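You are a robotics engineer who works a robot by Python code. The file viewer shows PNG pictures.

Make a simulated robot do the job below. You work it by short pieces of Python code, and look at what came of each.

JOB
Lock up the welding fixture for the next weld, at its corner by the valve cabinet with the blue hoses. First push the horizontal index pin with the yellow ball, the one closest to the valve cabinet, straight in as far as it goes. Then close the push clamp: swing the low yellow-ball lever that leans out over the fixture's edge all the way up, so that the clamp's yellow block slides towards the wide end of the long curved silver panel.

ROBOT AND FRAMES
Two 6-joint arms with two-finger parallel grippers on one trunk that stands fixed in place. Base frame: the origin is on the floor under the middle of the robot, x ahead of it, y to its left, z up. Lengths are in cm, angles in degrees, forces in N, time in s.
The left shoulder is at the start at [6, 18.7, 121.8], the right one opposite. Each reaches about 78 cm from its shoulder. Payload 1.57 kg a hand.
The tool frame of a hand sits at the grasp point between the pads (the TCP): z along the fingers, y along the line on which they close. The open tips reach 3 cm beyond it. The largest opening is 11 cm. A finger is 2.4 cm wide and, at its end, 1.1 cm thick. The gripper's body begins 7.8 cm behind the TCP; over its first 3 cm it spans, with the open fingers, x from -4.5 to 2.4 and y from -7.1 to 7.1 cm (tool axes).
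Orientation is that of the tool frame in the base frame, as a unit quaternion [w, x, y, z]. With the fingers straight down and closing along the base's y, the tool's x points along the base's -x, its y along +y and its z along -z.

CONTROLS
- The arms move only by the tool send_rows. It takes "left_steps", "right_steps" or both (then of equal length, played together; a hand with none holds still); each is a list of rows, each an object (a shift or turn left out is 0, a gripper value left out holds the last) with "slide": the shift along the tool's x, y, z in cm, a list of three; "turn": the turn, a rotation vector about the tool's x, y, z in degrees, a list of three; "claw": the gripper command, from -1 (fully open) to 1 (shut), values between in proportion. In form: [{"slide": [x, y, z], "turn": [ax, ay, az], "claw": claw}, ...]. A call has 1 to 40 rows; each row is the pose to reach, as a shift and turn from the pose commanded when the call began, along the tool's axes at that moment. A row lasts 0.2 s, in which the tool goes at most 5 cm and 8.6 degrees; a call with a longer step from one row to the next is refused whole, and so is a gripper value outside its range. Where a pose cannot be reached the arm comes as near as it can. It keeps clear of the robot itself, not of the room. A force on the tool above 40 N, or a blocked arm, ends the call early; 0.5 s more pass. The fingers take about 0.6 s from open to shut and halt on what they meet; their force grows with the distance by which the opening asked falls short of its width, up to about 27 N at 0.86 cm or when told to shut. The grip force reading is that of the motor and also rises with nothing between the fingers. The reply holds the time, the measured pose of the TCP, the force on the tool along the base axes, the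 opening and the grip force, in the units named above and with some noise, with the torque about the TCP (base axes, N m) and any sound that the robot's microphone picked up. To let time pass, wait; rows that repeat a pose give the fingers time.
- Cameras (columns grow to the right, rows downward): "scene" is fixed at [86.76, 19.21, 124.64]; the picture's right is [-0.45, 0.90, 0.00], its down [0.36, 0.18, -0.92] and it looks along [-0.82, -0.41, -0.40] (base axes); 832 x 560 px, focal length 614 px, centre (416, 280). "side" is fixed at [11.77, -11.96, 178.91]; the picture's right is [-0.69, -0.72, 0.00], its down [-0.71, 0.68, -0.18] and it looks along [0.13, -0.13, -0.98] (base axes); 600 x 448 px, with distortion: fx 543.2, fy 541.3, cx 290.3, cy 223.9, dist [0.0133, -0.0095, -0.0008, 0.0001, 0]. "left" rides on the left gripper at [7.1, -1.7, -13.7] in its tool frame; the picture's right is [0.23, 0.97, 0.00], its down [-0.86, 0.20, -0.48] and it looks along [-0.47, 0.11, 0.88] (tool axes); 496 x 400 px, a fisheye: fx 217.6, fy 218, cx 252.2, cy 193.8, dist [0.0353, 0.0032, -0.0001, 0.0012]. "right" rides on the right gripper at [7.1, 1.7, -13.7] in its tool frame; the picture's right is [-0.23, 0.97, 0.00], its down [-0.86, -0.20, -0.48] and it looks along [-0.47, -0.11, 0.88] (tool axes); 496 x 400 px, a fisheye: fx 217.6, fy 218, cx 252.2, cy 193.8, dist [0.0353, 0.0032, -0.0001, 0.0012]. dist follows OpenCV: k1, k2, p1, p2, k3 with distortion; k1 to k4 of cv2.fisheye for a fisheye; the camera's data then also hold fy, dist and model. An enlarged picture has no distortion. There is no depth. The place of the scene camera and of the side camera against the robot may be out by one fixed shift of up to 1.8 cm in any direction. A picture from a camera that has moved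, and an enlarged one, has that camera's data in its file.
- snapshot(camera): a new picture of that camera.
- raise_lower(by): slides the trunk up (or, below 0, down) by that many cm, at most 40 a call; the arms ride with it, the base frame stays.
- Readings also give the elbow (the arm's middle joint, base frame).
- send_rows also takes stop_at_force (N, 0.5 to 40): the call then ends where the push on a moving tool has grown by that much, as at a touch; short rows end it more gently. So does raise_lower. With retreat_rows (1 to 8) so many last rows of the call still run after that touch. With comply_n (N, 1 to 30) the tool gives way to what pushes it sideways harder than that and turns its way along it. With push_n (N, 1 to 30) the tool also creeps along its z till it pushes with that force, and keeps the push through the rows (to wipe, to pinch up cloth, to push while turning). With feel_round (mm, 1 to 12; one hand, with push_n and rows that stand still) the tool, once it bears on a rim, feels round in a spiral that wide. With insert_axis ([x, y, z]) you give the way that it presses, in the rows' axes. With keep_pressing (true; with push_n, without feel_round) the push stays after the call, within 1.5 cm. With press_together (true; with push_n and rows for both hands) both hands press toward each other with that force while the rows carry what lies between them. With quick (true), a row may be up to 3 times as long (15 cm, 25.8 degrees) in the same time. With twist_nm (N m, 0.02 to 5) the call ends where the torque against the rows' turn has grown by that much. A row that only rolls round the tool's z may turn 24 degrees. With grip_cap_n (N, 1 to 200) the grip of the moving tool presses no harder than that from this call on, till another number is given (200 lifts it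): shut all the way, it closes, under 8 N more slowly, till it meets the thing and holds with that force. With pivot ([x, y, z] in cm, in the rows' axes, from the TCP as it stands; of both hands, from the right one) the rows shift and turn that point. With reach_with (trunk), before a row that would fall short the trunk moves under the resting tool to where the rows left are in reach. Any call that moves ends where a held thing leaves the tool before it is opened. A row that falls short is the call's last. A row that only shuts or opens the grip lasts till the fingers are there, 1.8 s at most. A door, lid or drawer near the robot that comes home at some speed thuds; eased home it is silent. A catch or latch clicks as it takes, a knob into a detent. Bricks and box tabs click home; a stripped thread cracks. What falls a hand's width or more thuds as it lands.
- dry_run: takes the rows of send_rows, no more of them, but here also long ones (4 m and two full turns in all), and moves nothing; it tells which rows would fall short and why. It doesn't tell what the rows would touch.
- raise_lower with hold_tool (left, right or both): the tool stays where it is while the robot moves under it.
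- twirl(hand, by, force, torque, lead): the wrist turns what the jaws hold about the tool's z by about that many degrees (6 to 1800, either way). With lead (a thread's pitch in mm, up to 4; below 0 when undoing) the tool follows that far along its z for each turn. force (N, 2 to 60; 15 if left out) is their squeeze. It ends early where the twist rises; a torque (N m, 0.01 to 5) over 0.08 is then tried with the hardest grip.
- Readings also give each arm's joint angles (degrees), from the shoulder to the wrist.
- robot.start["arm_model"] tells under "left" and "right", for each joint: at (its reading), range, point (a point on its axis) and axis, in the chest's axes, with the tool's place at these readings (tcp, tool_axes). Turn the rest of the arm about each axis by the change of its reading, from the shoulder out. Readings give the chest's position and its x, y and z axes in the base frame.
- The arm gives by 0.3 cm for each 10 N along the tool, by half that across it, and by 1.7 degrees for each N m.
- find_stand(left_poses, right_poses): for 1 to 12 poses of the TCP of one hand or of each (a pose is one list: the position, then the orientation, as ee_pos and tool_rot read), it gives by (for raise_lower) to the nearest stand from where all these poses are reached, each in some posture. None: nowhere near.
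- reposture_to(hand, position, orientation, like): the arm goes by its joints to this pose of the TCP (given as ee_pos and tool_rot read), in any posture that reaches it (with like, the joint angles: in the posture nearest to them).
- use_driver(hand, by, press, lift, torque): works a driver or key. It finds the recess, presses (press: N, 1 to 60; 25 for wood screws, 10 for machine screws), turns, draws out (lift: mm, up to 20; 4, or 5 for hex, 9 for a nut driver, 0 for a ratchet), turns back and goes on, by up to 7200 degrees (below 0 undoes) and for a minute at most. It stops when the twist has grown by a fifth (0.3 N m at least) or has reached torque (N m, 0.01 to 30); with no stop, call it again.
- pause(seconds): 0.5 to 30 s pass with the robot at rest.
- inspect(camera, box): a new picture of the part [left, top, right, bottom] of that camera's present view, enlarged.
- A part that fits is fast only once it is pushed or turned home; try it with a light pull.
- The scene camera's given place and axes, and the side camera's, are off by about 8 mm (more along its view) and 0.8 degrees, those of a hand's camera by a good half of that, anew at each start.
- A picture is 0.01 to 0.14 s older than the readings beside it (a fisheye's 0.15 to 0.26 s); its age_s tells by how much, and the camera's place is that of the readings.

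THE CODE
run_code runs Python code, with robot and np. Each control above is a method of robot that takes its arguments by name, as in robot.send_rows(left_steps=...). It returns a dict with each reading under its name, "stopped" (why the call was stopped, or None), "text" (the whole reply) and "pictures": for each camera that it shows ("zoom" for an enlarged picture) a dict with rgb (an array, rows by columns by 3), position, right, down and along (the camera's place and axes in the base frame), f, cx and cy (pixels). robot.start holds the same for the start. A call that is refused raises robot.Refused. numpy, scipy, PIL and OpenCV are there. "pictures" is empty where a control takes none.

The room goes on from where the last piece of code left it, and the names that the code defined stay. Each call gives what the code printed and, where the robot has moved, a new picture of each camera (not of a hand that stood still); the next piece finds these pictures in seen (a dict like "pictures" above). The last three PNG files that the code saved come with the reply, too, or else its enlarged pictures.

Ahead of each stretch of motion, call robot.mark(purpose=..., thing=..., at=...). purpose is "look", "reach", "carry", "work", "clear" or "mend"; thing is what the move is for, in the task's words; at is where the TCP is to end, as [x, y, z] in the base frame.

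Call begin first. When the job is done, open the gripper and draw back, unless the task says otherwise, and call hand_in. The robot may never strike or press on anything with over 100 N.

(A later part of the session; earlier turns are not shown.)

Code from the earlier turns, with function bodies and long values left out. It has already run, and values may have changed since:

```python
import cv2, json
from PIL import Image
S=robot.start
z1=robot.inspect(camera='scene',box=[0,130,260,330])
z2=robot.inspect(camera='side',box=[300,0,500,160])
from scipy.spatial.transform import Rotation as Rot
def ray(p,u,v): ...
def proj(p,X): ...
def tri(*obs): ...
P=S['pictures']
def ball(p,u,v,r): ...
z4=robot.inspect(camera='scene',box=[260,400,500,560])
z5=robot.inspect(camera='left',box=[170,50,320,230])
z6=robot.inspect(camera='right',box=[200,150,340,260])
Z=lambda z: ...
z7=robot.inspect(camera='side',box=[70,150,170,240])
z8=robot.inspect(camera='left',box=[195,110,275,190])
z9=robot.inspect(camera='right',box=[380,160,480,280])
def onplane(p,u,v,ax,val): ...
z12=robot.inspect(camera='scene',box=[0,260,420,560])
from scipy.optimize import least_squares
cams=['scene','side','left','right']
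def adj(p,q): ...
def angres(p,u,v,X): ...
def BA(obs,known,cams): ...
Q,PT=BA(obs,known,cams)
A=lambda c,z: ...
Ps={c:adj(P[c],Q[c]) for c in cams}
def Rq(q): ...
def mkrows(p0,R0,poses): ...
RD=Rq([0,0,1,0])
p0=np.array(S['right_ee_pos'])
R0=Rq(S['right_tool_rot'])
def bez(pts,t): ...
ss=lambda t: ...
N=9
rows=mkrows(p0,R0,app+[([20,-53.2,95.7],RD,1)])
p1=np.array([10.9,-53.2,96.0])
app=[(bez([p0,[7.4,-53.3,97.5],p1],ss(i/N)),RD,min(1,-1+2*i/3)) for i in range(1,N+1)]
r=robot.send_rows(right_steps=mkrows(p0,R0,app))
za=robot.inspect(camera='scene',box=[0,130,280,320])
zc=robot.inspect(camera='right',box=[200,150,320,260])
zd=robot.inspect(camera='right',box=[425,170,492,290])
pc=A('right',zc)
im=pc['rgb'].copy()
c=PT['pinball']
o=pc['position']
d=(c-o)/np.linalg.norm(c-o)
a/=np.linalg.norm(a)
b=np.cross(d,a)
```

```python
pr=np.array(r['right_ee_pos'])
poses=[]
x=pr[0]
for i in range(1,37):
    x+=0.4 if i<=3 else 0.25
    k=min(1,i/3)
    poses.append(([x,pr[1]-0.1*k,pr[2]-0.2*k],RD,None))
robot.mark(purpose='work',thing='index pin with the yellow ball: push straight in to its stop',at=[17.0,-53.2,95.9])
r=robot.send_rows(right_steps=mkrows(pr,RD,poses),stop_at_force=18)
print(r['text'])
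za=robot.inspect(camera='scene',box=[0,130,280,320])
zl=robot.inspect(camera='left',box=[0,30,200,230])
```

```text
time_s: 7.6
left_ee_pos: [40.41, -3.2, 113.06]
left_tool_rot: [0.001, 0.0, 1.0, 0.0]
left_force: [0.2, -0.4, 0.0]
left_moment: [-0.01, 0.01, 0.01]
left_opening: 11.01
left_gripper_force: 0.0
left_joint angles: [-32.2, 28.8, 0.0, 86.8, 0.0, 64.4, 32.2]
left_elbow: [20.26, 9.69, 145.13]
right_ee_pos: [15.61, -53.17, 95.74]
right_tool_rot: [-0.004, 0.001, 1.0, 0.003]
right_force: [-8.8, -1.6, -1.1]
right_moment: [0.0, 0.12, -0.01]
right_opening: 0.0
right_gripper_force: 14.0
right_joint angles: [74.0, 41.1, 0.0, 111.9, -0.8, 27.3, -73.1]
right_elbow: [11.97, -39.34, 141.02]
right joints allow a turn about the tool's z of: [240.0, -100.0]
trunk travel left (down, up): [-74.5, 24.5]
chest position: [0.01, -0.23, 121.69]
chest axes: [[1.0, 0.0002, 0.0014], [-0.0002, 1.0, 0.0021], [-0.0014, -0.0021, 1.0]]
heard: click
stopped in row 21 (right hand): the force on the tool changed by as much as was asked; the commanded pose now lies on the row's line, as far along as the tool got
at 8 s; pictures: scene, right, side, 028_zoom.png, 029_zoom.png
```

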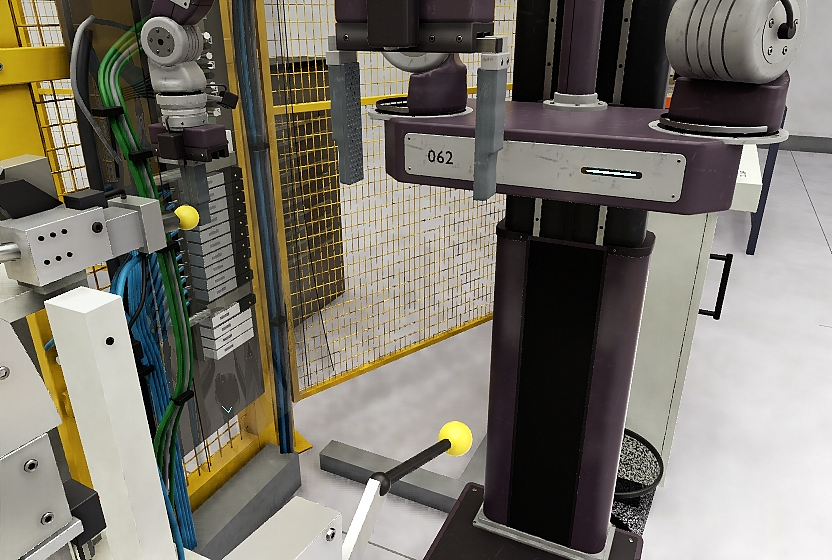

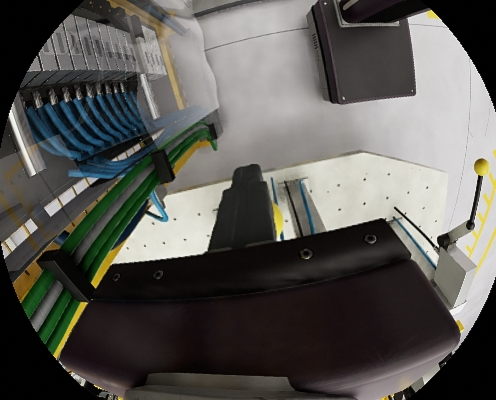

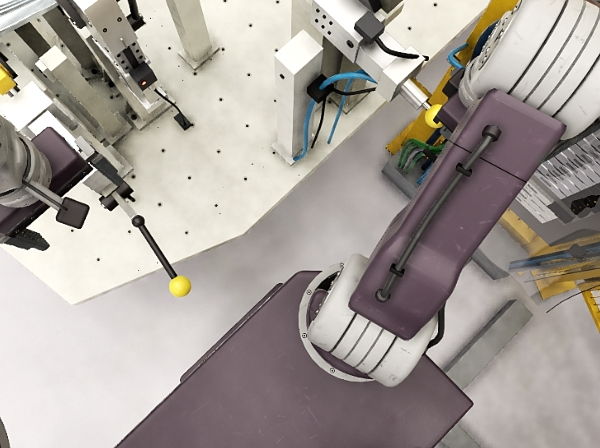

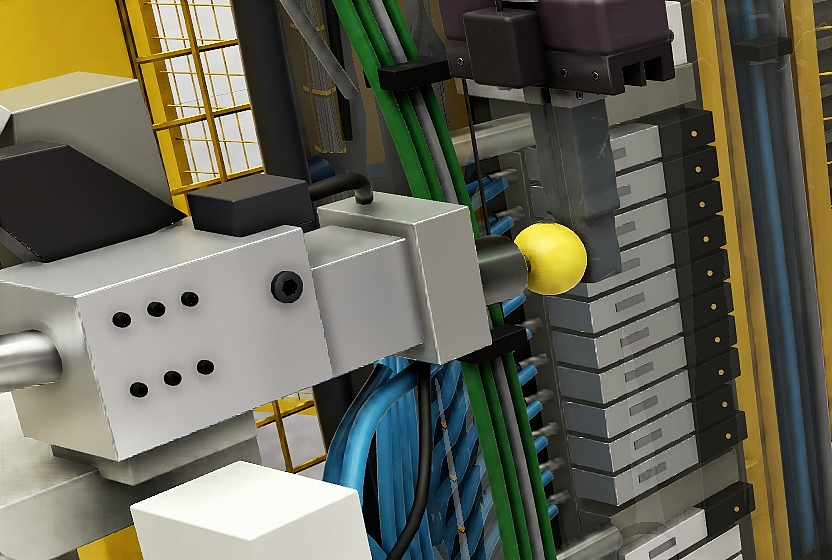

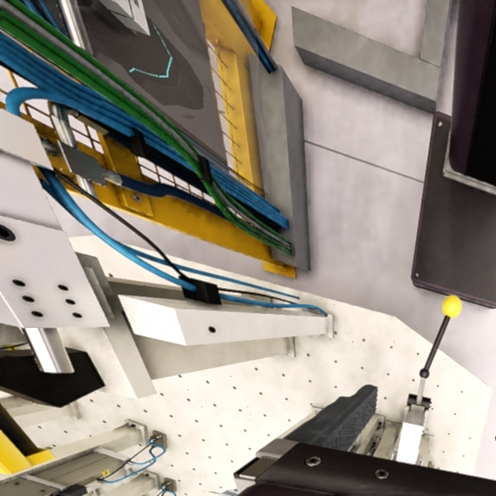

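```python
zb=robot.inspect(camera='side',box=[385,65,485,140])
zs=robot.inspect(camera='scene',box=[120,170,260,264])
b=ball(Z(za),551,259,45);print(b,onplane(A('scene',za),b[0],b[1],1,-53.18))
```

```text
(548.226806640625, 257.60675048828125, 38.49002456665039) [ 18.43 -53.18  94.67]
at 8 s; pictures: 031_zoom.png, 032_zoom.png
```

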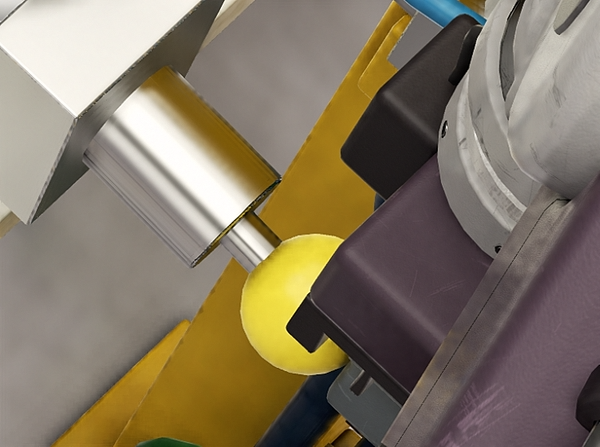

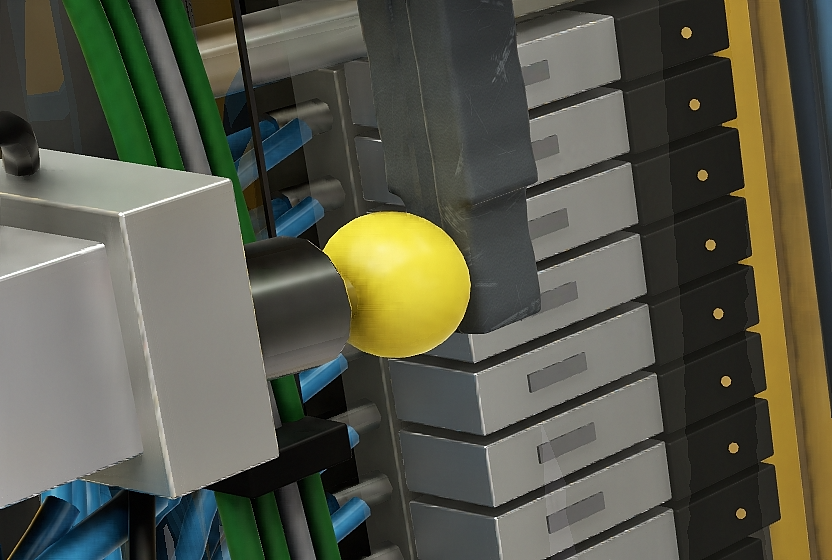

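```python
pr=np.array(r['right_ee_pos'])
poses=[(pr+[0.1*i,0,0],RD,None) for i in range(1,19)]
robot.mark(purpose='work',thing='index pin with the yellow ball: press home',at=[15.9,-53.2,95.8])
r=robot.send_rows(right_steps=mkrows(pr,RD,poses),stop_at_force=20)
print(r['text'])
zs2=robot.inspect(camera='scene',box=[120,170,260,264])
for z in (zs,zs2):
    b=ball(Z(z),400,284,78);print(b,onplane(A('scene',z),b[0],b[1],1,-53.18))
```

```text
time_s: 9.9
left_ee_pos: [40.37, -3.19, 113.05]
left_tool_rot: [0.001, 0.0, 1.0, 0.0]
left_force: [-0.3, 0.3, -0.3]
left_moment: [0.03, -0.01, -0.01]
left_opening: 11.01
left_gripper_force: 0.1
left_joint angles: [-32.3, 28.8, 0.0, 86.9, 0.0, 64.4, 32.3]
left_elbow: [20.26, 9.69, 145.13]
right_ee_pos: [15.62, -53.17, 95.74]
right_tool_rot: [-0.006, 0.0, 1.0, 0.001]
right_force: [-11.4, -1.2, 0.0]
right_moment: [-0.02, 0.13, 0.03]
right_opening: 0.0
right_gripper_force: 14.4
right_joint angles: [73.7, 41.1, 0.0, 112.0, -1.5, 27.1, -72.4]
right_elbow: [11.68, -38.89, 141.29]
right joints allow a turn about the tool's z of: [240.0, -100.0]
trunk travel left (down, up): [-74.6, 24.4]
chest position: [-0.34, -0.21, 121.71]
chest axes: [[1.0, 0.0006, 0.0023], [-0.0006, 1.0, 0.0021], [-0.0023, -0.0021, 1.0]]
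stopped in row 9 (right hand): the force on the tool changed by as much as was asked; the commanded pose now lies on the row's line, as far along as the tool got
(395.51177978515625, 283.2353820800781, 75.16033172607422) [ 18.32 -53.18  94.61]
(395.72705078125, 283.0514221191406, 75.08407592773438) [ 18.32 -53.18  94.62]
at 10 s; pictures: scene, side, 034_zoom.png
```

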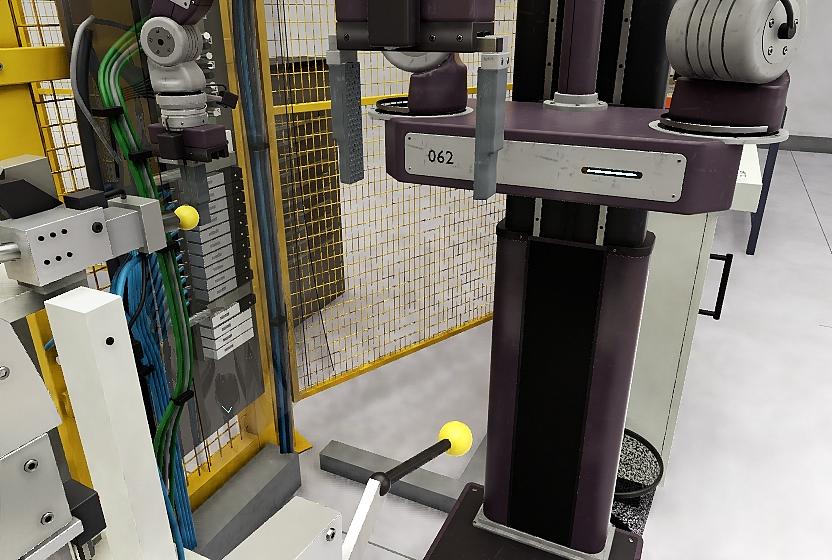

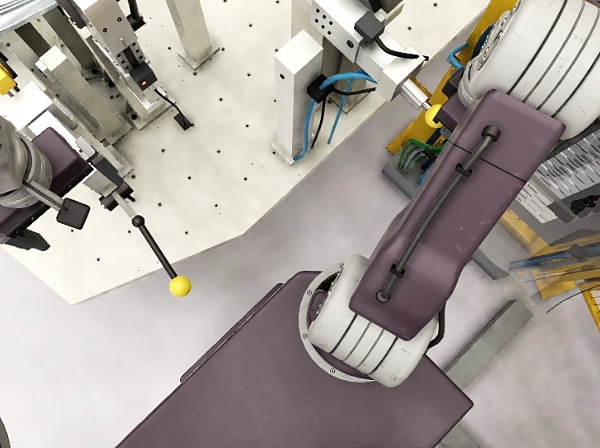

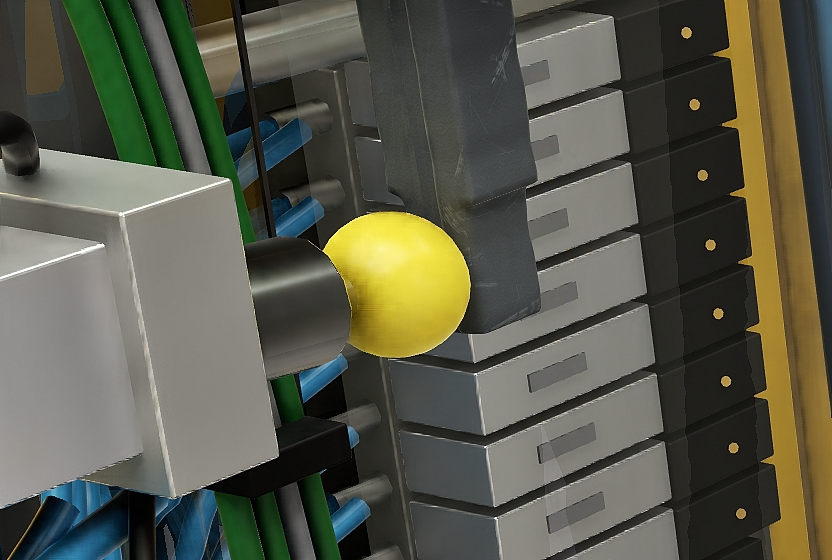

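```python
ze=robot.inspect(camera='right',box=[432,212,476,256])
zf=robot.inspect(camera='side',box=[0,30,100,130])
pd_=A('right',zd)
print(onplane(pd_,369.5,23,1,-2.93),onplane(pd_,338.5,100.5,1,-5.58),onplane(pd_,274.5,111,1,-8.5))
print(tri((pd_,274.5,111),(A('left',z8),175,286),(A('side',z7),340,180)))
```

```text
[29.61 -2.93 77.69] [43.15 -5.58 80.73] [51.77 -8.5  74.81]
(array([52.07, -8.45, 74.75]), array([0.17, 0.29, 0.12]))
at 10 s; pictures: 036_zoom.png, 037_zoom.png
```

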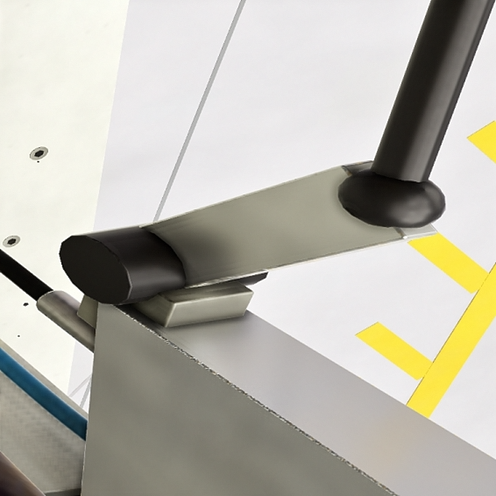

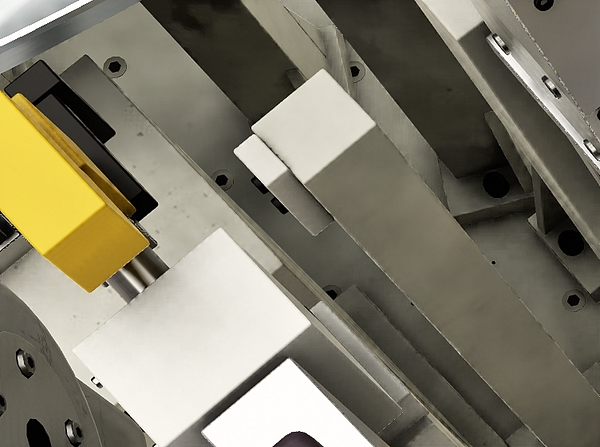

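```python
print(onplane(A('right',ze),95,270,1,-8.45),onplane(A('right',ze),392,200,1,-5.58))
def fk(side,q,chest):
    m=S['arm_model'][side];R=np.eye(3);t=np.zeros(3)
    for a0,pt,ax,a in zip(m['at'],m['point'],m['axis'],q):
        ax=np.array(ax);pt=np.array(pt)
        if np.linalg.norm(ax)<.5:continue
        Rj=Rot.from_rotvec(ax/np.linalg.norm(ax)*np.radians(a-a0)).as_matrix()
        t=t+R@(pt-Rj@pt);R=R@Rj
    return R@np.array(m['tcp'])+t+chest,Rot.from_matrix(R@np.array(m['tool_axes']).T)
def ik(side,p,R,q0,chest):
    q0=np.array(q0,float)
    def f(q):
        a,b=fk(side,q,chest);return np.r_[a-p,np.degrees((b*R.inv()).as_rotvec())*.5,(q-q0)*0.003]
    s=least_squares(f,q0);return s.x,np.abs(s.fun[:6]).max()
H=np.array([51.9,-2.93,74.8]);B0=np.array([29.7,-2.93,77.6])
Ry=lambda a:Rot.from_euler('y',a,degrees=True)
pl=np.array(r['left_ee_pos']);ch=np.array([0.09,-0.3,121.72])
for t0,k in [(0,0),(-25,1),(-15,.5),(10,0)]:
    print('tilt',t0,k);q=r['left_joint angles']
    for s in (.25,.5,.75,1):
        q,e=ik('left',pl+(B0-pl)*s,Ry(t0*s)*RD,q,ch);print(' app',q,round(e,2))
    for a in (10,20,30,40,50,60):
        q,e=ik('left',H+Ry(a).apply(B0-H),Ry(t0+k*a)*RD,q,ch);print(' ',a,q,round(e,2))
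```

```text
[52.57 -8.45 74.89] [43.69 -5.58 80.66]
tilt 0 0
 app [-34.53  32.87  -0.   102.27  -0.1   44.93  34.6 ] 0.0
 app [-36.83  42.66  -0.   110.37  -0.14  27.04  36.95] 0.0
 app [-39.42  56.6   -0.   111.74  -0.3   11.73  39.71] 0.0
 app [-42.33  72.87  -0.   106.35  -2.66   0.86  44.99] 0.01
  10 [-41.38  65.59  -0.   110.17  -0.82   4.31  42.2 ] 0.0
  20 [-39.73  59.14  -0.   111.29  -0.37   9.64  40.09] 0.0
  30 [-37.58  54.08  -0.   109.67  -0.23  16.32  37.8 ] 0.0
  40 [-35.14  50.92  -0.   105.37  -0.17  23.78  35.29] 0.0
  50 [-32.6   49.97  -0.    98.51  -0.13  31.58  32.72] 0.0
  60 [-30.13  51.35  -0.    89.16  -0.11  39.54  30.21] 0.0
tilt -25 1
 app [-36.91  29.73   0.   108.65  -6.36  36.85  41.83] 0.0
 app [-42.45  39.46   0.   121.37 -40.65  13.03  81.67] 0.01
 app [ -49.48   56.65    0.    124.69 -133.04   19.62  182.67] 0.02
 app [ -58.19   77.35    0.    117.65 -141.27   35.09  202.32] 0.0
  10 [ -49.86   66.22    0.    119.82 -143.29   19.41  193.75] 0.0
  20 [-42.19  58.46   0.   115.64 -58.58   4.06 100.59] 0.07
  30 [-35.59  55.71   0.   104.76   7.01  23.83  29.07] 0.01
  40 [-30.28  58.54   0.    88.04  10.19  46.95  22.44] 0.0
  50 [-26.11  67.82   0.    62.8   11.17  72.46  20.57] 0.0
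  60 [-22.8   89.6   -0.    14.38  13.54 106.78  23.39] 0.98
tilt -15 0.5
 app [-35.93  30.91  -0.   106.15  -3.52  40.02  38.56] 0.0
 app [-40.06  40.33  -0.   117.26 -16.51  17.41  55.6 ] 0.0
 app [ -45.1    55.61   -0.    120.32 -115.05    8.86  159.85] 0.04
 app [ -51.17   74.03   -0.    115.22 -147.19   21.94  199.3 ] 0.0
  10 [ -46.79   65.44   -0.    117.23 -142.04   11.96  188.99] 0.0
  20 [-42.19  58.46  -0.   115.63 -58.41   4.07 100.42] 0.07
  30 [-37.59  54.08  -0.   109.67  -0.29  16.32  37.87] 0.01
  40 [-33.36  52.97  -0.   100.05   5.15  31.33  28.86] 0.0
  50 [-29.62  55.49  -0.    86.24   6.61  47.23  24.75] 0.0
  60 [-26.39  62.29  -0.    66.64   7.22  64.79  22.54] 0.0
tilt 10 0
 app [-33.66  34.29  -0.    99.6    1.76  48.26  32.46] 0.0
 app [-34.91  44.82   0.   105.35   4.98  34.1   30.68] 0.0
 app [-36.26  58.84  -0.   104.59  11.18  23.09  25.72] 0.0
 app [-37.71  74.92  -0.    97.22  21.13  16.95  17.01] 0.0
  10 [-36.91  68.02  -0.   100.88  17.52  20.05  19.99] 0.0
  20 [-35.55  62.16  -0.   101.61  13.63  25.08  22.76] 0.0
  30 [-33.77  57.85  -0.    99.4   10.49  31.58  24.41] 0.0
  40 [-31.74  55.52  -0.    94.28   8.22  39.08  24.96] 0.0
  50 [-29.62  55.49  -0.    86.24   6.61  47.23  24.75] 0.0
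  60 [-27.52  58.02  -0.    75.01   5.46  56.03  24.12] 0.0
at 10 s; pictures: none, as the robot has not moved
```

```python
pr=np.array(r['right_ee_pos'])
pe=np.array([8.0,-52.5,105.0]);N=8
back=[(bez([pr,[9.0,-53.1,96.0],pe],ss(i/N)),RD,1 if i<4 else max(-1,1-2*(i-3)/4)) for i in range(1,N+1)]
RG=Ry(10)*RD
G=B0+RG.apply([0,0,0.3])
pre=G-RG.apply([0,0,3.5])
pl=np.array([40.49,-3.26,112.99]);M=14
app=[(bez([pl,pre-RG.apply([0,0,14]),pre],ss(i/M)),Ry(10*ss(i/M))*RD,-1+0.6*min(1,i/6)) for i in range(1,M+1)]
arc=[(H+Ry(a).apply(G-H),Ry(10+a*0.2)*RD,None) for a in range(0,70,5)]
d=robot.dry_run(left_steps=mkrows(pl,RD,app+arc));print(d['text'])
if 'every row is in reach' in d['text']:
    robot.mark(purpose='clear',thing='index pin with the yellow ball',at=[float(v) for v in pe])
    r=robot.send_rows(right_steps=mkrows(pr,RD,back));print(r['text'])
    if r['stopped'] is None:
        robot.mark(purpose='reach',thing="yellow ball of the push clamp's low lever",at=[float(v) for v in G])
        r=robot.send_rows(left_steps=mkrows(pl,RD,app));print(r['text'])
        zs3=robot.inspect(camera='scene',box=[120,170,260,264])
        b=ball(Z(zs3),400,284,78);print(b,onplane(A('scene',zs3),b[0],b[1],1,-53.18))
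        zg=robot.inspect(camera='left',box=[150,90,350,270])
```

```text
every row is in reach
time_s: 12.1
left_ee_pos: [40.56, -3.12, 112.97]
left_tool_rot: [0.0, 0.0, 1.0, 0.0]
left_force: [0.1, -1.2, 0.6]
left_moment: [-0.02, 0.0, 0.0]
left_opening: 11.01
left_gripper_force: 0.0
left_joint angles: [-32.2, 28.9, 0.0, 86.7, 0.0, 64.4, 32.2]
left_elbow: [20.26, 9.69, 145.13]
right_ee_pos: [8.25, -52.54, 105.05]
right_tool_rot: [0.001, 0.001, 1.0, -0.001]
right_force: [0.0, 0.2, 0.5]
right_moment: [-0.04, -0.01, -0.02]
right_opening: 10.95
right_gripper_force: 0.1
right_joint angles: [86.2, 24.2, 0.0, 115.4, 0.2, 40.1, -86.4]
right_elbow: [7.05, -33.49, 146.41]
right joints allow a turn about the tool's z of: [260.0, -80.0]
trunk travel left (down, up): [-74.6, 24.4]
chest position: [-0.03, -0.1, 121.67]
chest axes: [[1.0, 0.0, -0.0002], [0.0, 1.0, 0.0016], [0.0002, -0.0016, 1.0]]
time_s: 15.8
left_ee_pos: [30.22, -2.96, 80.77]
left_tool_rot: [-0.085, 0.001, 0.996, 0.001]
left_force: [-0.2, 0.7, -0.4]
left_moment: [-0.01, -0.04, 0.03]
left_opening: 7.69
left_gripper_force: 0.0
left_joint angles: [-37.0, 69.0, 0.0, 100.8, 18.4, 18.9, 19.0]
left_elbow: [28.3, 2.15, 128.93]
right_ee_pos: [8.23, -52.56, 105.07]
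right_tool_rot: [0.001, 0.001, 1.0, -0.001]
right_force: [0.1, 0.0, 0.1]
right_moment: [0.0, 0.01, 0.01]
right_opening: 10.95
right_gripper_force: 0.0
right_joint angles: [86.3, 24.2, 0.0, 115.3, 0.2, 40.2, -86.4]
right_elbow: [7.05, -33.49, 146.41]
left joints allow a turn about the tool's z of: [190.0, -150.0]
trunk travel left (down, up): [-74.6, 24.4]
chest position: [-0.03, -0.12, 121.67]
chest axes: [[1.0, 0.0, -0.0003], [0.0, 1.0, 0.0018], [0.0003, -0.0018, 1.0]]
(395.452392578125, 283.2349548339844, 75.13505554199219) [ 18.33 -53.18  94.61]
at 16 s; pictures: scene, right, left, side, 041_zoom.png, 042_zoom.png
```

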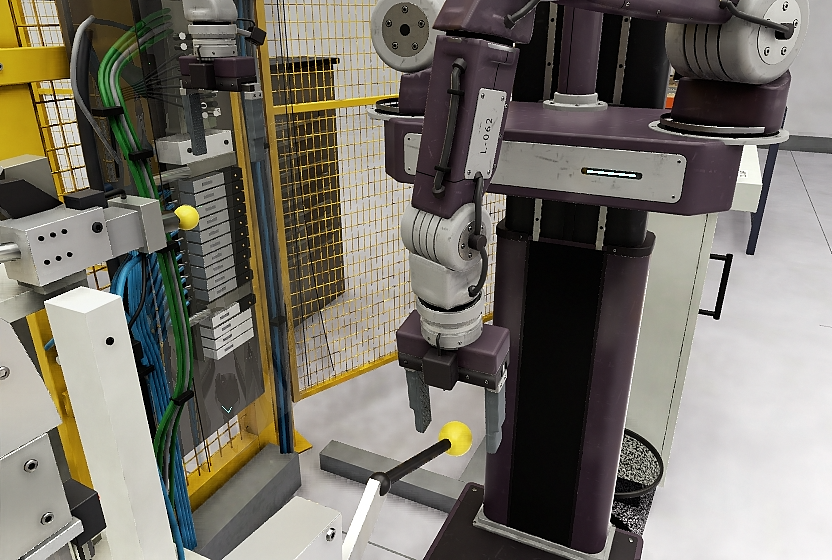

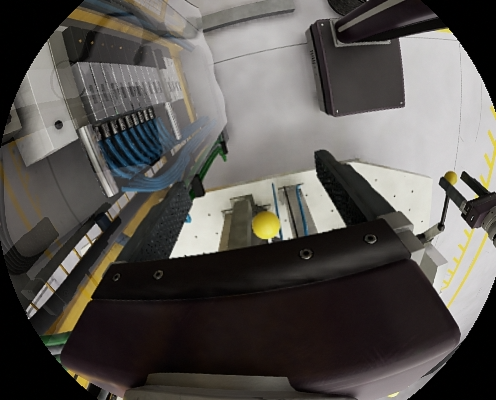

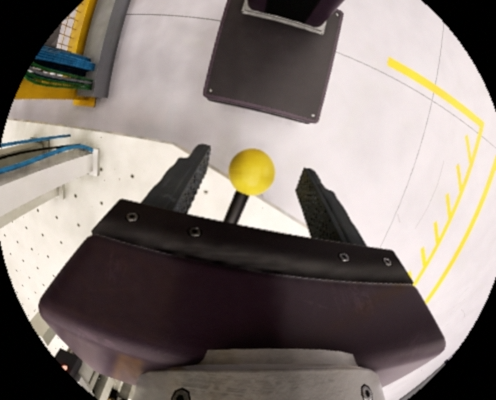

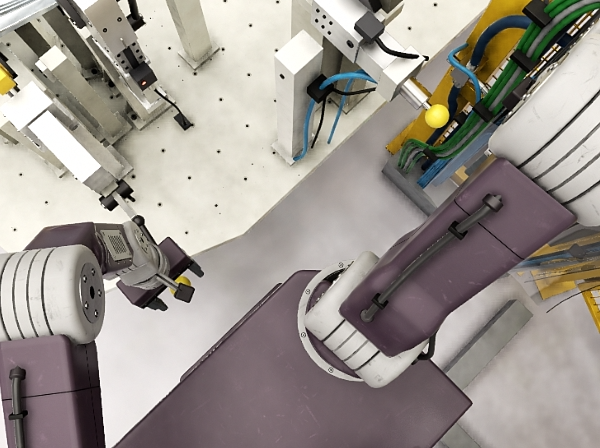

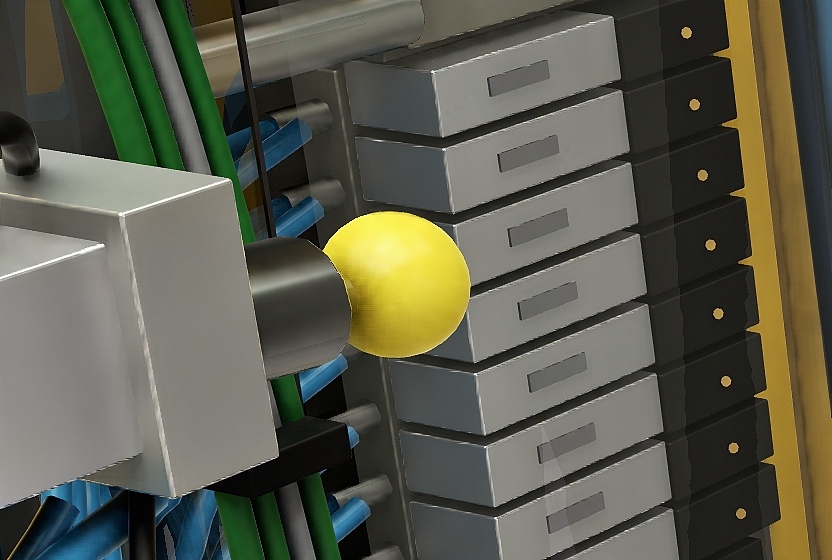

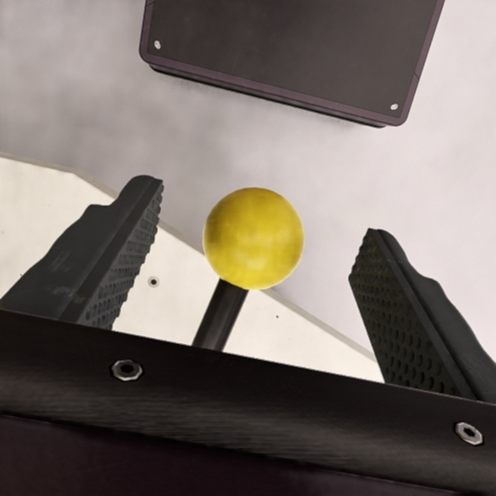

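```python
b=ball(Z(zg),253,238,56);print(b)
for pz in (Z(zg),A('left',zg)):
    print(tri((pz,253.3,238.3),(A('scene',z4),678,139.5)),onplane(pz,253.3,238.3,2,77.6))
    o,d=ray(pz,253.3,238.3);print(o+d*2.03/np.sin(np.arctan(50.8/pz['f'])))
    Rl=Rq(r['left_tool_rot']);pl_=np.array(r['left_ee_pos'])
    print(proj(pz,[pl_+Rl.apply([0,s*3.85,3]) for s in(-1,0,1)]))
zh=robot.inspect(camera='side',box=[0,30,200,230])
zi=robot.inspect(camera='scene',box=[300,340,540,560])
```

```text
(253.4235076904297, 239.05099487304688, 50.67859649658203)
(array([29.72, -2.92, 77.51]), array([0.08, 0.08])) [29.67 -2.85 77.6 ]
[29.77 -2.81 77.16]
[[151.07 218.67]
 [250.6  240.1 ]
 [345.59 260.55]]
(array([30.11, -2.95, 77.78]), array([0.09, 0.09])) [30.19 -3.02 77.6 ]
[30.25 -2.99 77.31]
[[158.69 206.1 ]
 [257.84 228.23]
 [352.59 249.39]]
at 16 s; pictures: 044_zoom.png, 045_zoom.png
```

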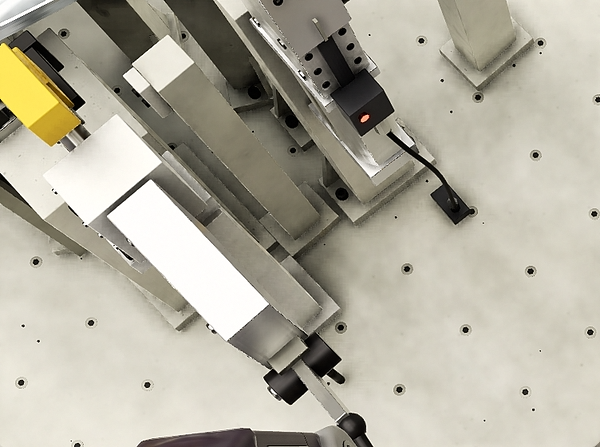

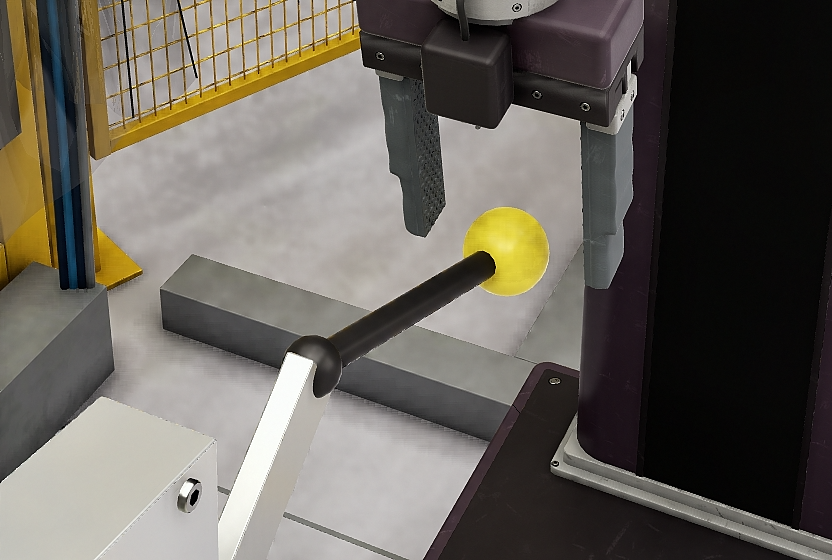

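```python
for uv in [(107,214),(226,341),(151,180),(268,305)]:print(onplane(A('side',zh),*uv,2,86.5))
B0=np.array([29.8,-2.93,77.5]);H=np.array([52.0,-2.93,74.75])
G=B0+RG.apply([0,0,0.4])
dn=[(pre+(G-pre)*ss(i/4),RG,c) for i,c in zip(range(1,5),(-0.3,-0.2,-0.1,0.0))]+[(G,RG,1)]
robot.mark(purpose='reach',thing="yellow ball of the push clamp's low lever",at=[float(v) for v in G])
r=robot.send_rows(left_steps=mkrows(pre,RG,dn));print(r['text'])
zi=robot.inspect(camera='scene',box=[300,340,540,560])
```

```text
[67.98 -3.33 86.5 ]
[53.4  -3.45 86.5 ]
[67.78 -7.68 86.5 ]
[53.36 -7.71 86.5 ]
time_s: 17.6
left_ee_pos: [29.78, -2.97, 77.08]
left_tool_rot: [-0.086, 0.001, 0.996, 0.003]
left_force: [-1.1, -6.3, -0.3]
left_moment: [-0.04, 0.05, 0.06]
left_opening: 3.94
left_gripper_force: 27.4
left_joint angles: [-37.7, 75.8, 0.0, 96.3, 20.5, 16.8, 17.4]
left_elbow: [28.6, 1.46, 125.77]
right_ee_pos: [8.17, -52.68, 105.05]
right_tool_rot: [0.001, 0.001, 1.0, -0.001]
right_force: [0.3, -0.3, -0.6]
right_moment: [-0.03, 0.02, -0.02]
right_opening: 10.95
right_gripper_force: 0.1
right_joint angles: [86.2, 24.0, 0.0, 115.5, 0.2, 40.2, -86.4]
right_elbow: [7.18, -33.41, 146.55]
left joints allow a turn about the tool's z of: [190.0, -150.0]
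trunk travel left (down, up): [-74.6, 24.4]
chest position: [0.16, -0.42, 121.7]
chest axes: [[1.0, -0.0002, -0.0003], [0.0002, 1.0, 0.0028], [0.0003, -0.0028, 1.0]]
at 18 s; pictures: scene, left, side, 047_zoom.png
```

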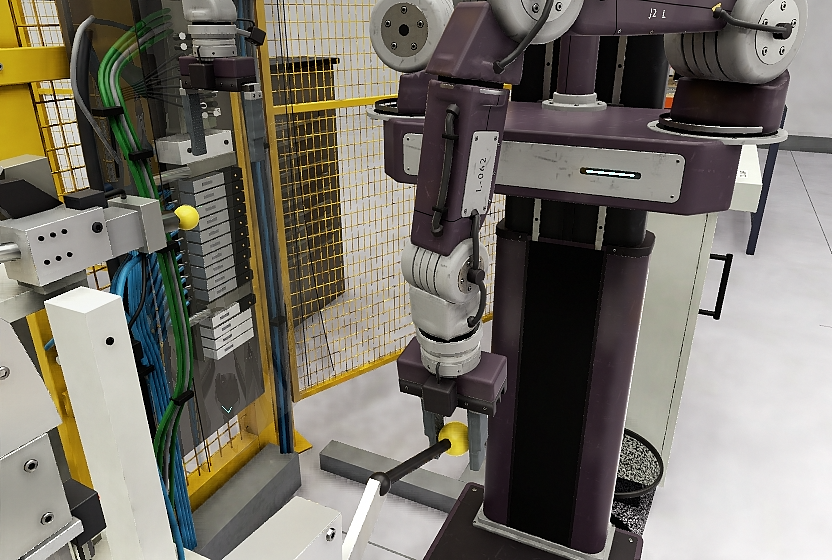

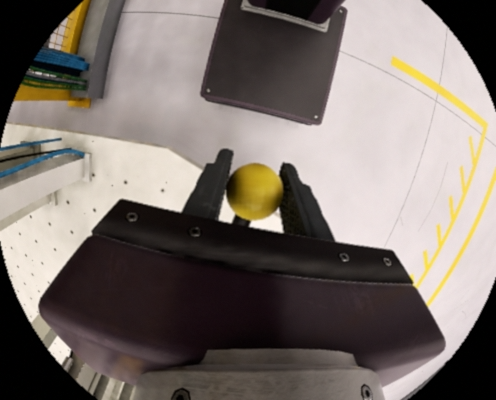

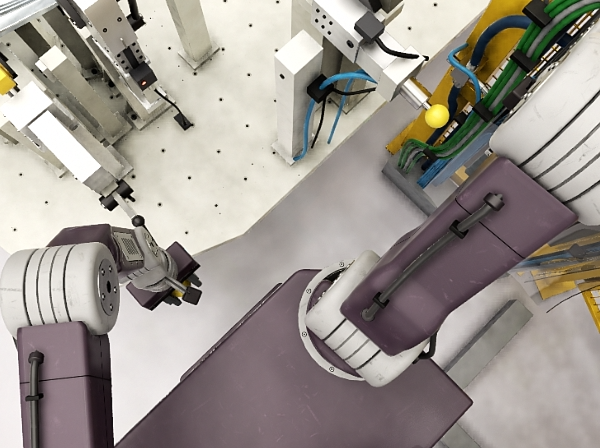

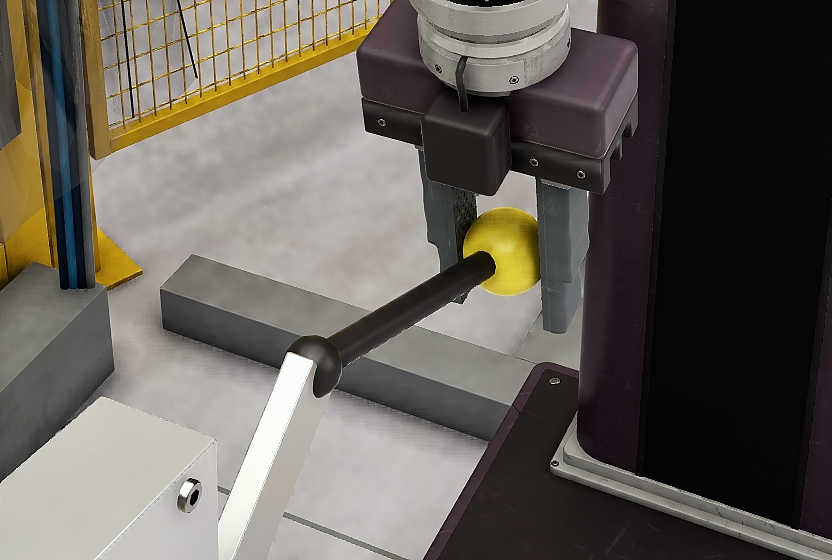

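```python
def arcpose(a,H=H,B0=B0,dy=-0.14):
    R=Ry(10+0.2*a)*RD
    return H+Ry(a).apply(B0-H)+R.apply([0,0,0.4])+[0,dy*min(1,a/3)-0.001*a,0],R,None
angs=[1]+list(np.arange(2.5,47,2.2))
while len(angs)<40: angs.append(angs[-1]+0.7)
print(np.array(angs))
robot.mark(purpose='work',thing="push clamp's low yellow-ball lever: swing all the way up",at=[float(v) for v in arcpose(55)[0]])
r=robot.send_rows(left_steps=mkrows(G,RG,[arcpose(a) for a in angs]),stop_at_force=22);print(r['text'])
pl_=np.array(r['left_ee_pos']);Rl=Rq(r['left_tool_rot']);v=pl_-Rl.apply([0,0,.4])-H
print('angle',np.degrees(np.arctan2(v[2],-v[0]))-np.degrees(np.arctan2(2.75,22.2)),'radius',np.hypot(v[0],v[2]))
zi=robot.inspect(camera='scene',box=[230,220,530,560])
zj=robot.inspect(camera='right',box=[410,190,480,280])
```

```text
[ 1.   2.5  4.7  6.9  9.1 11.3 13.5 15.7 17.9 20.1 22.3 24.5 26.7 28.9
 31.1 33.3 35.5 37.7 39.9 42.1 44.3 46.5 47.2 47.9 48.6 49.3 50.  50.7
 51.4 52.1 52.8 53.5 54.2 54.9 55.6 56.3 57.  57.7 58.4 59.1]
time_s: 29.1
left_ee_pos: [41.49, -3.06, 94.32]
left_tool_rot: [-0.19, 0.001, 0.982, 0.002]
left_force: [-4.5, -0.7, 0.2]
left_moment: [0.1, 0.05, 0.04]
left_opening: 3.94
left_gripper_force: 27.1
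left_joint angles: [-25.9, 67.4, 0.0, 60.3, 9.7, 72.6, 21.2]
left_elbow: [30.8, 6.49, 129.62]
right_ee_pos: [8.22, -52.56, 105.08]
right_tool_rot: [0.001, 0.001, 1.0, -0.001]
right_force: [-0.3, 0.0, 0.1]
right_moment: [-0.01, -0.02, -0.04]
right_opening: 10.95
right_gripper_force: 0.0
right_joint angles: [86.2, 24.2, 0.0, 115.4, 0.1, 40.2, -86.3]
right_elbow: [7.12, -33.14, 146.52]
left joints allow a turn about the tool's z of: [190.0, -150.0]
trunk travel left (down, up): [-74.5, 24.5]
chest position: [-0.03, -0.28, 121.78]
chest axes: [[1.0, 0.0001, 0.0006], [-0.0001, 1.0, 0.0017], [-0.0006, -0.0017, 1.0]]
heard: click
stopped in row 40 (left hand): the force on the tool changed by as much as was asked; the commanded pose now lies on the row's line, as far along as the tool got
angle 55.48351171935735 radius 22.47209031481401
at 29 s; pictures: scene, left, side, 050_zoom.png, 051_zoom.png
```

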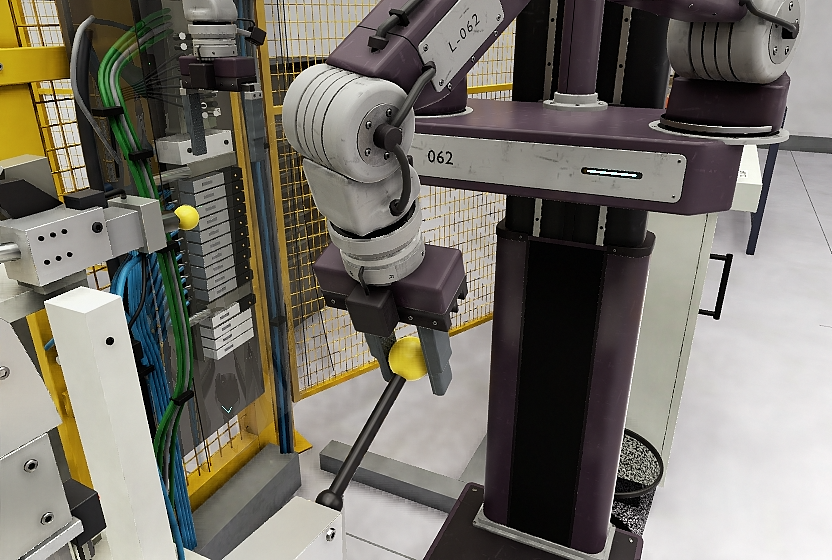

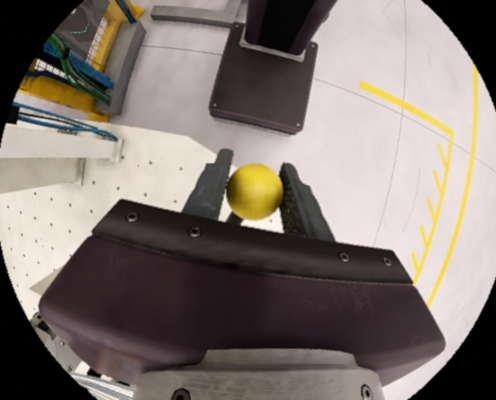

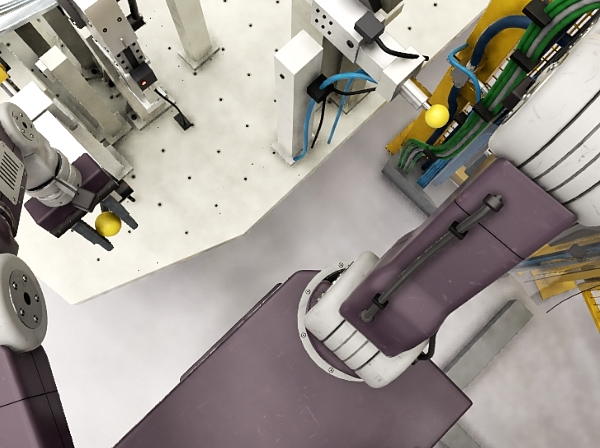

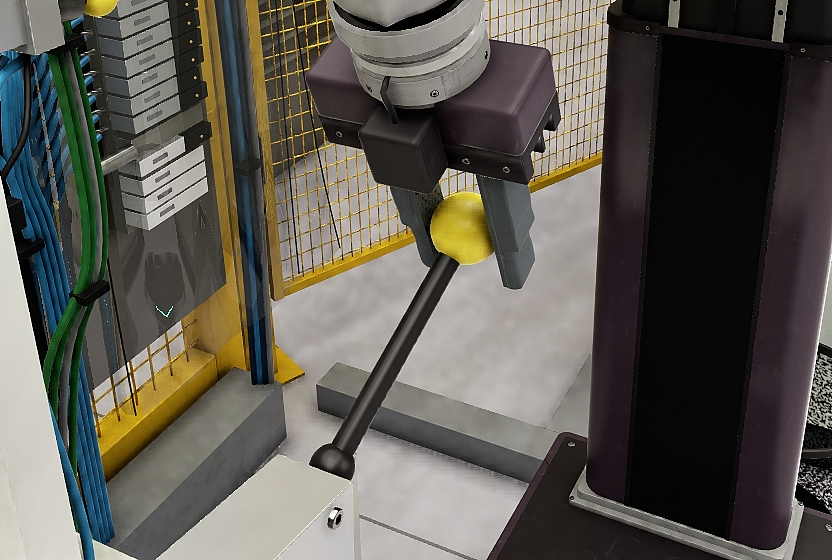

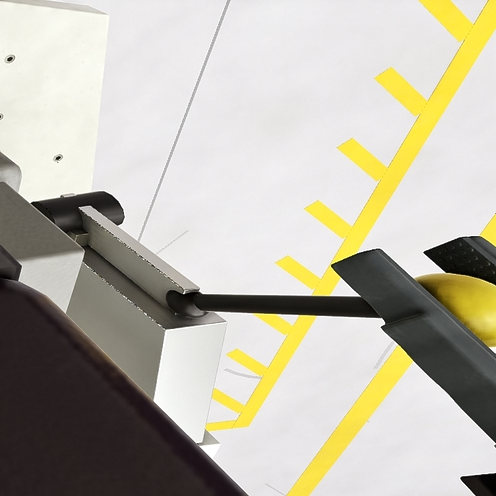

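```python
pl_=np.array(r['left_ee_pos']);Rl=Rq(r['left_tool_rot'])
pe=np.array([39.0,-1.0,110.0]);N=8
from scipy.spatial.transform import Slerp
sl=Slerp([0,1],Rot.concatenate([Rl,Ry(8)*RD]))
poses=[(pl_,Rl,-0.4)]+[(bez([pl_,pl_+[1.0,0,9],pe],ss(i/N)),sl(ss(i/N)),-1) for i in range(1,N+1)]
robot.mark(purpose='clear',thing="push clamp's low yellow-ball lever",at=[float(v) for v in pe])
r=robot.send_rows(left_steps=mkrows(pl_,Rl,poses));print(r['text'])
zs4=robot.inspect(camera='scene',box=[120,170,260,264])
b=ball(Z(zs4),400,284,78);print('pin',onplane(A('scene',zs4),b[0],b[1],1,-53.18))
zi2=robot.inspect(camera='scene',box=[230,220,530,560])
b=ball(Z(zi2),466,228,48);X=onplane(A('scene',zi2),b[0],b[1],1,-3.0);v=X-H
print('lever',b,X,np.degrees(np.arctan2(v[2],-v[0])-np.arctan2(2.75,22.2)))
zj2=robot.inspect(camera='right',box=[410,190,480,280])
zh2=robot.inspect(camera='side',box=[0,30,200,230])
Image.fromarray(np.hstack([Z(zh)['rgb'],Z(zh2)['rgb']])).save('c.png')
Image.fromarray(np.hstack([Z(zj)['rgb'],Z(zj2)['rgb']])).save('d.png')
Image.fromarray(Z(zi2)['rgb']).save('e.png')
```

```text
time_s: 32.5
left_ee_pos: [39.25, -0.95, 110.08]
left_tool_rot: [-0.067, -0.002, 0.998, -0.001]
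left_force: [0.4, 0.3, -0.6]
left_moment: [0.01, 0.01, -0.03]
left_opening: 10.98
left_gripper_force: 0.0
left_joint angles: [-28.1, 32.2, 0.0, 88.5, 4.1, 66.2, 26.5]
left_elbow: [21.82, 10.07, 144.6]
right_ee_pos: [8.3, -52.7, 105.02]
right_tool_rot: [0.001, 0.001, 1.0, -0.001]
right_force: [-0.7, -0.4, -0.6]
right_moment: [-0.01, -0.03, -0.02]
right_opening: 10.95
right_gripper_force: 0.1
right_joint angles: [86.2, 24.3, 0.0, 115.2, 0.2, 40.3, -86.3]
right_elbow: [7.12, -33.14, 146.52]
left joints allow a turn about the tool's z of: [190.0, -140.0]
trunk travel left (down, up): [-74.6, 24.4]
chest position: [0.1, -0.13, 121.72]
chest axes: [[1.0, 0.0, -0.0003], [0.0, 1.0, 0.0015], [0.0003, -0.0015, 1.0]]
pin [ 18.32 -53.18  94.62]
lever (469.0, 222.5, 41.70441436767578) [41.37 -3.   94.83] 55.05636702045792
at 32 s; pictures: scene, left, side, c.png, d.png, e.png
```

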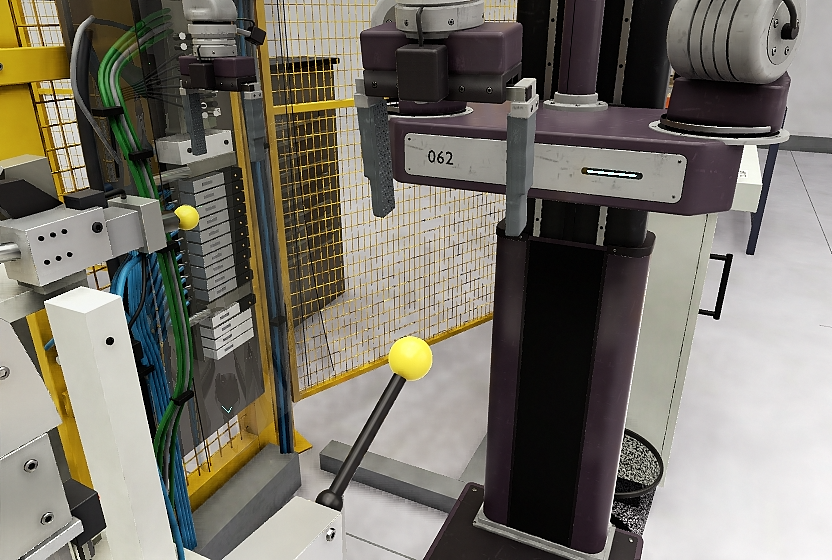

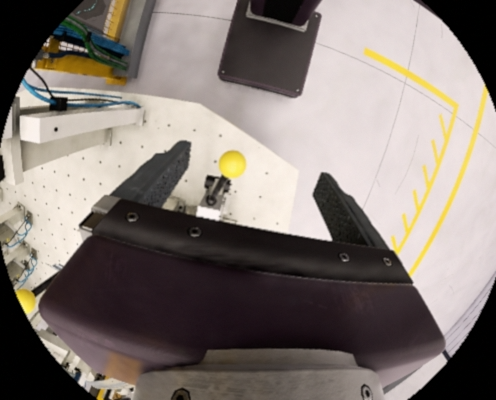

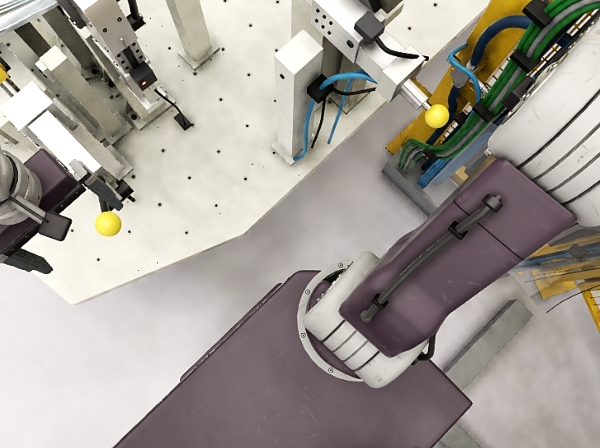

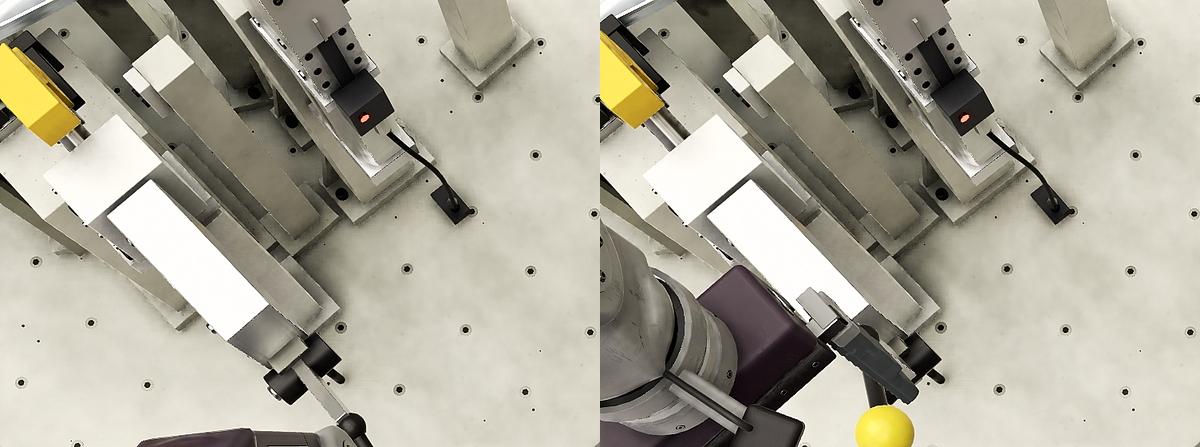

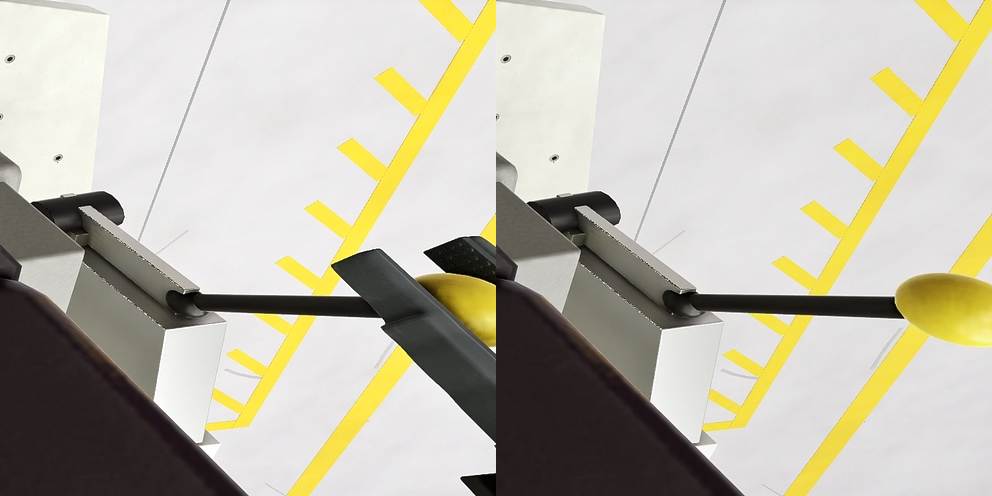

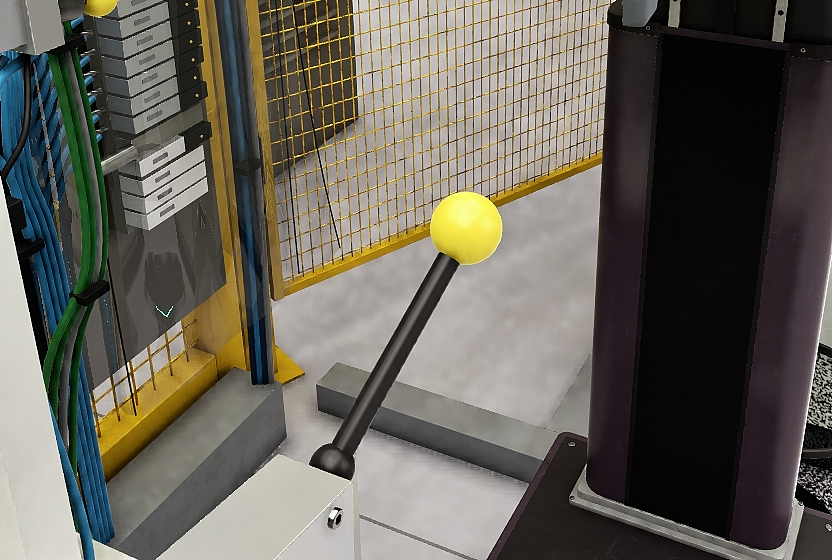

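Request:
hand_in()

```text
Handed in.
```

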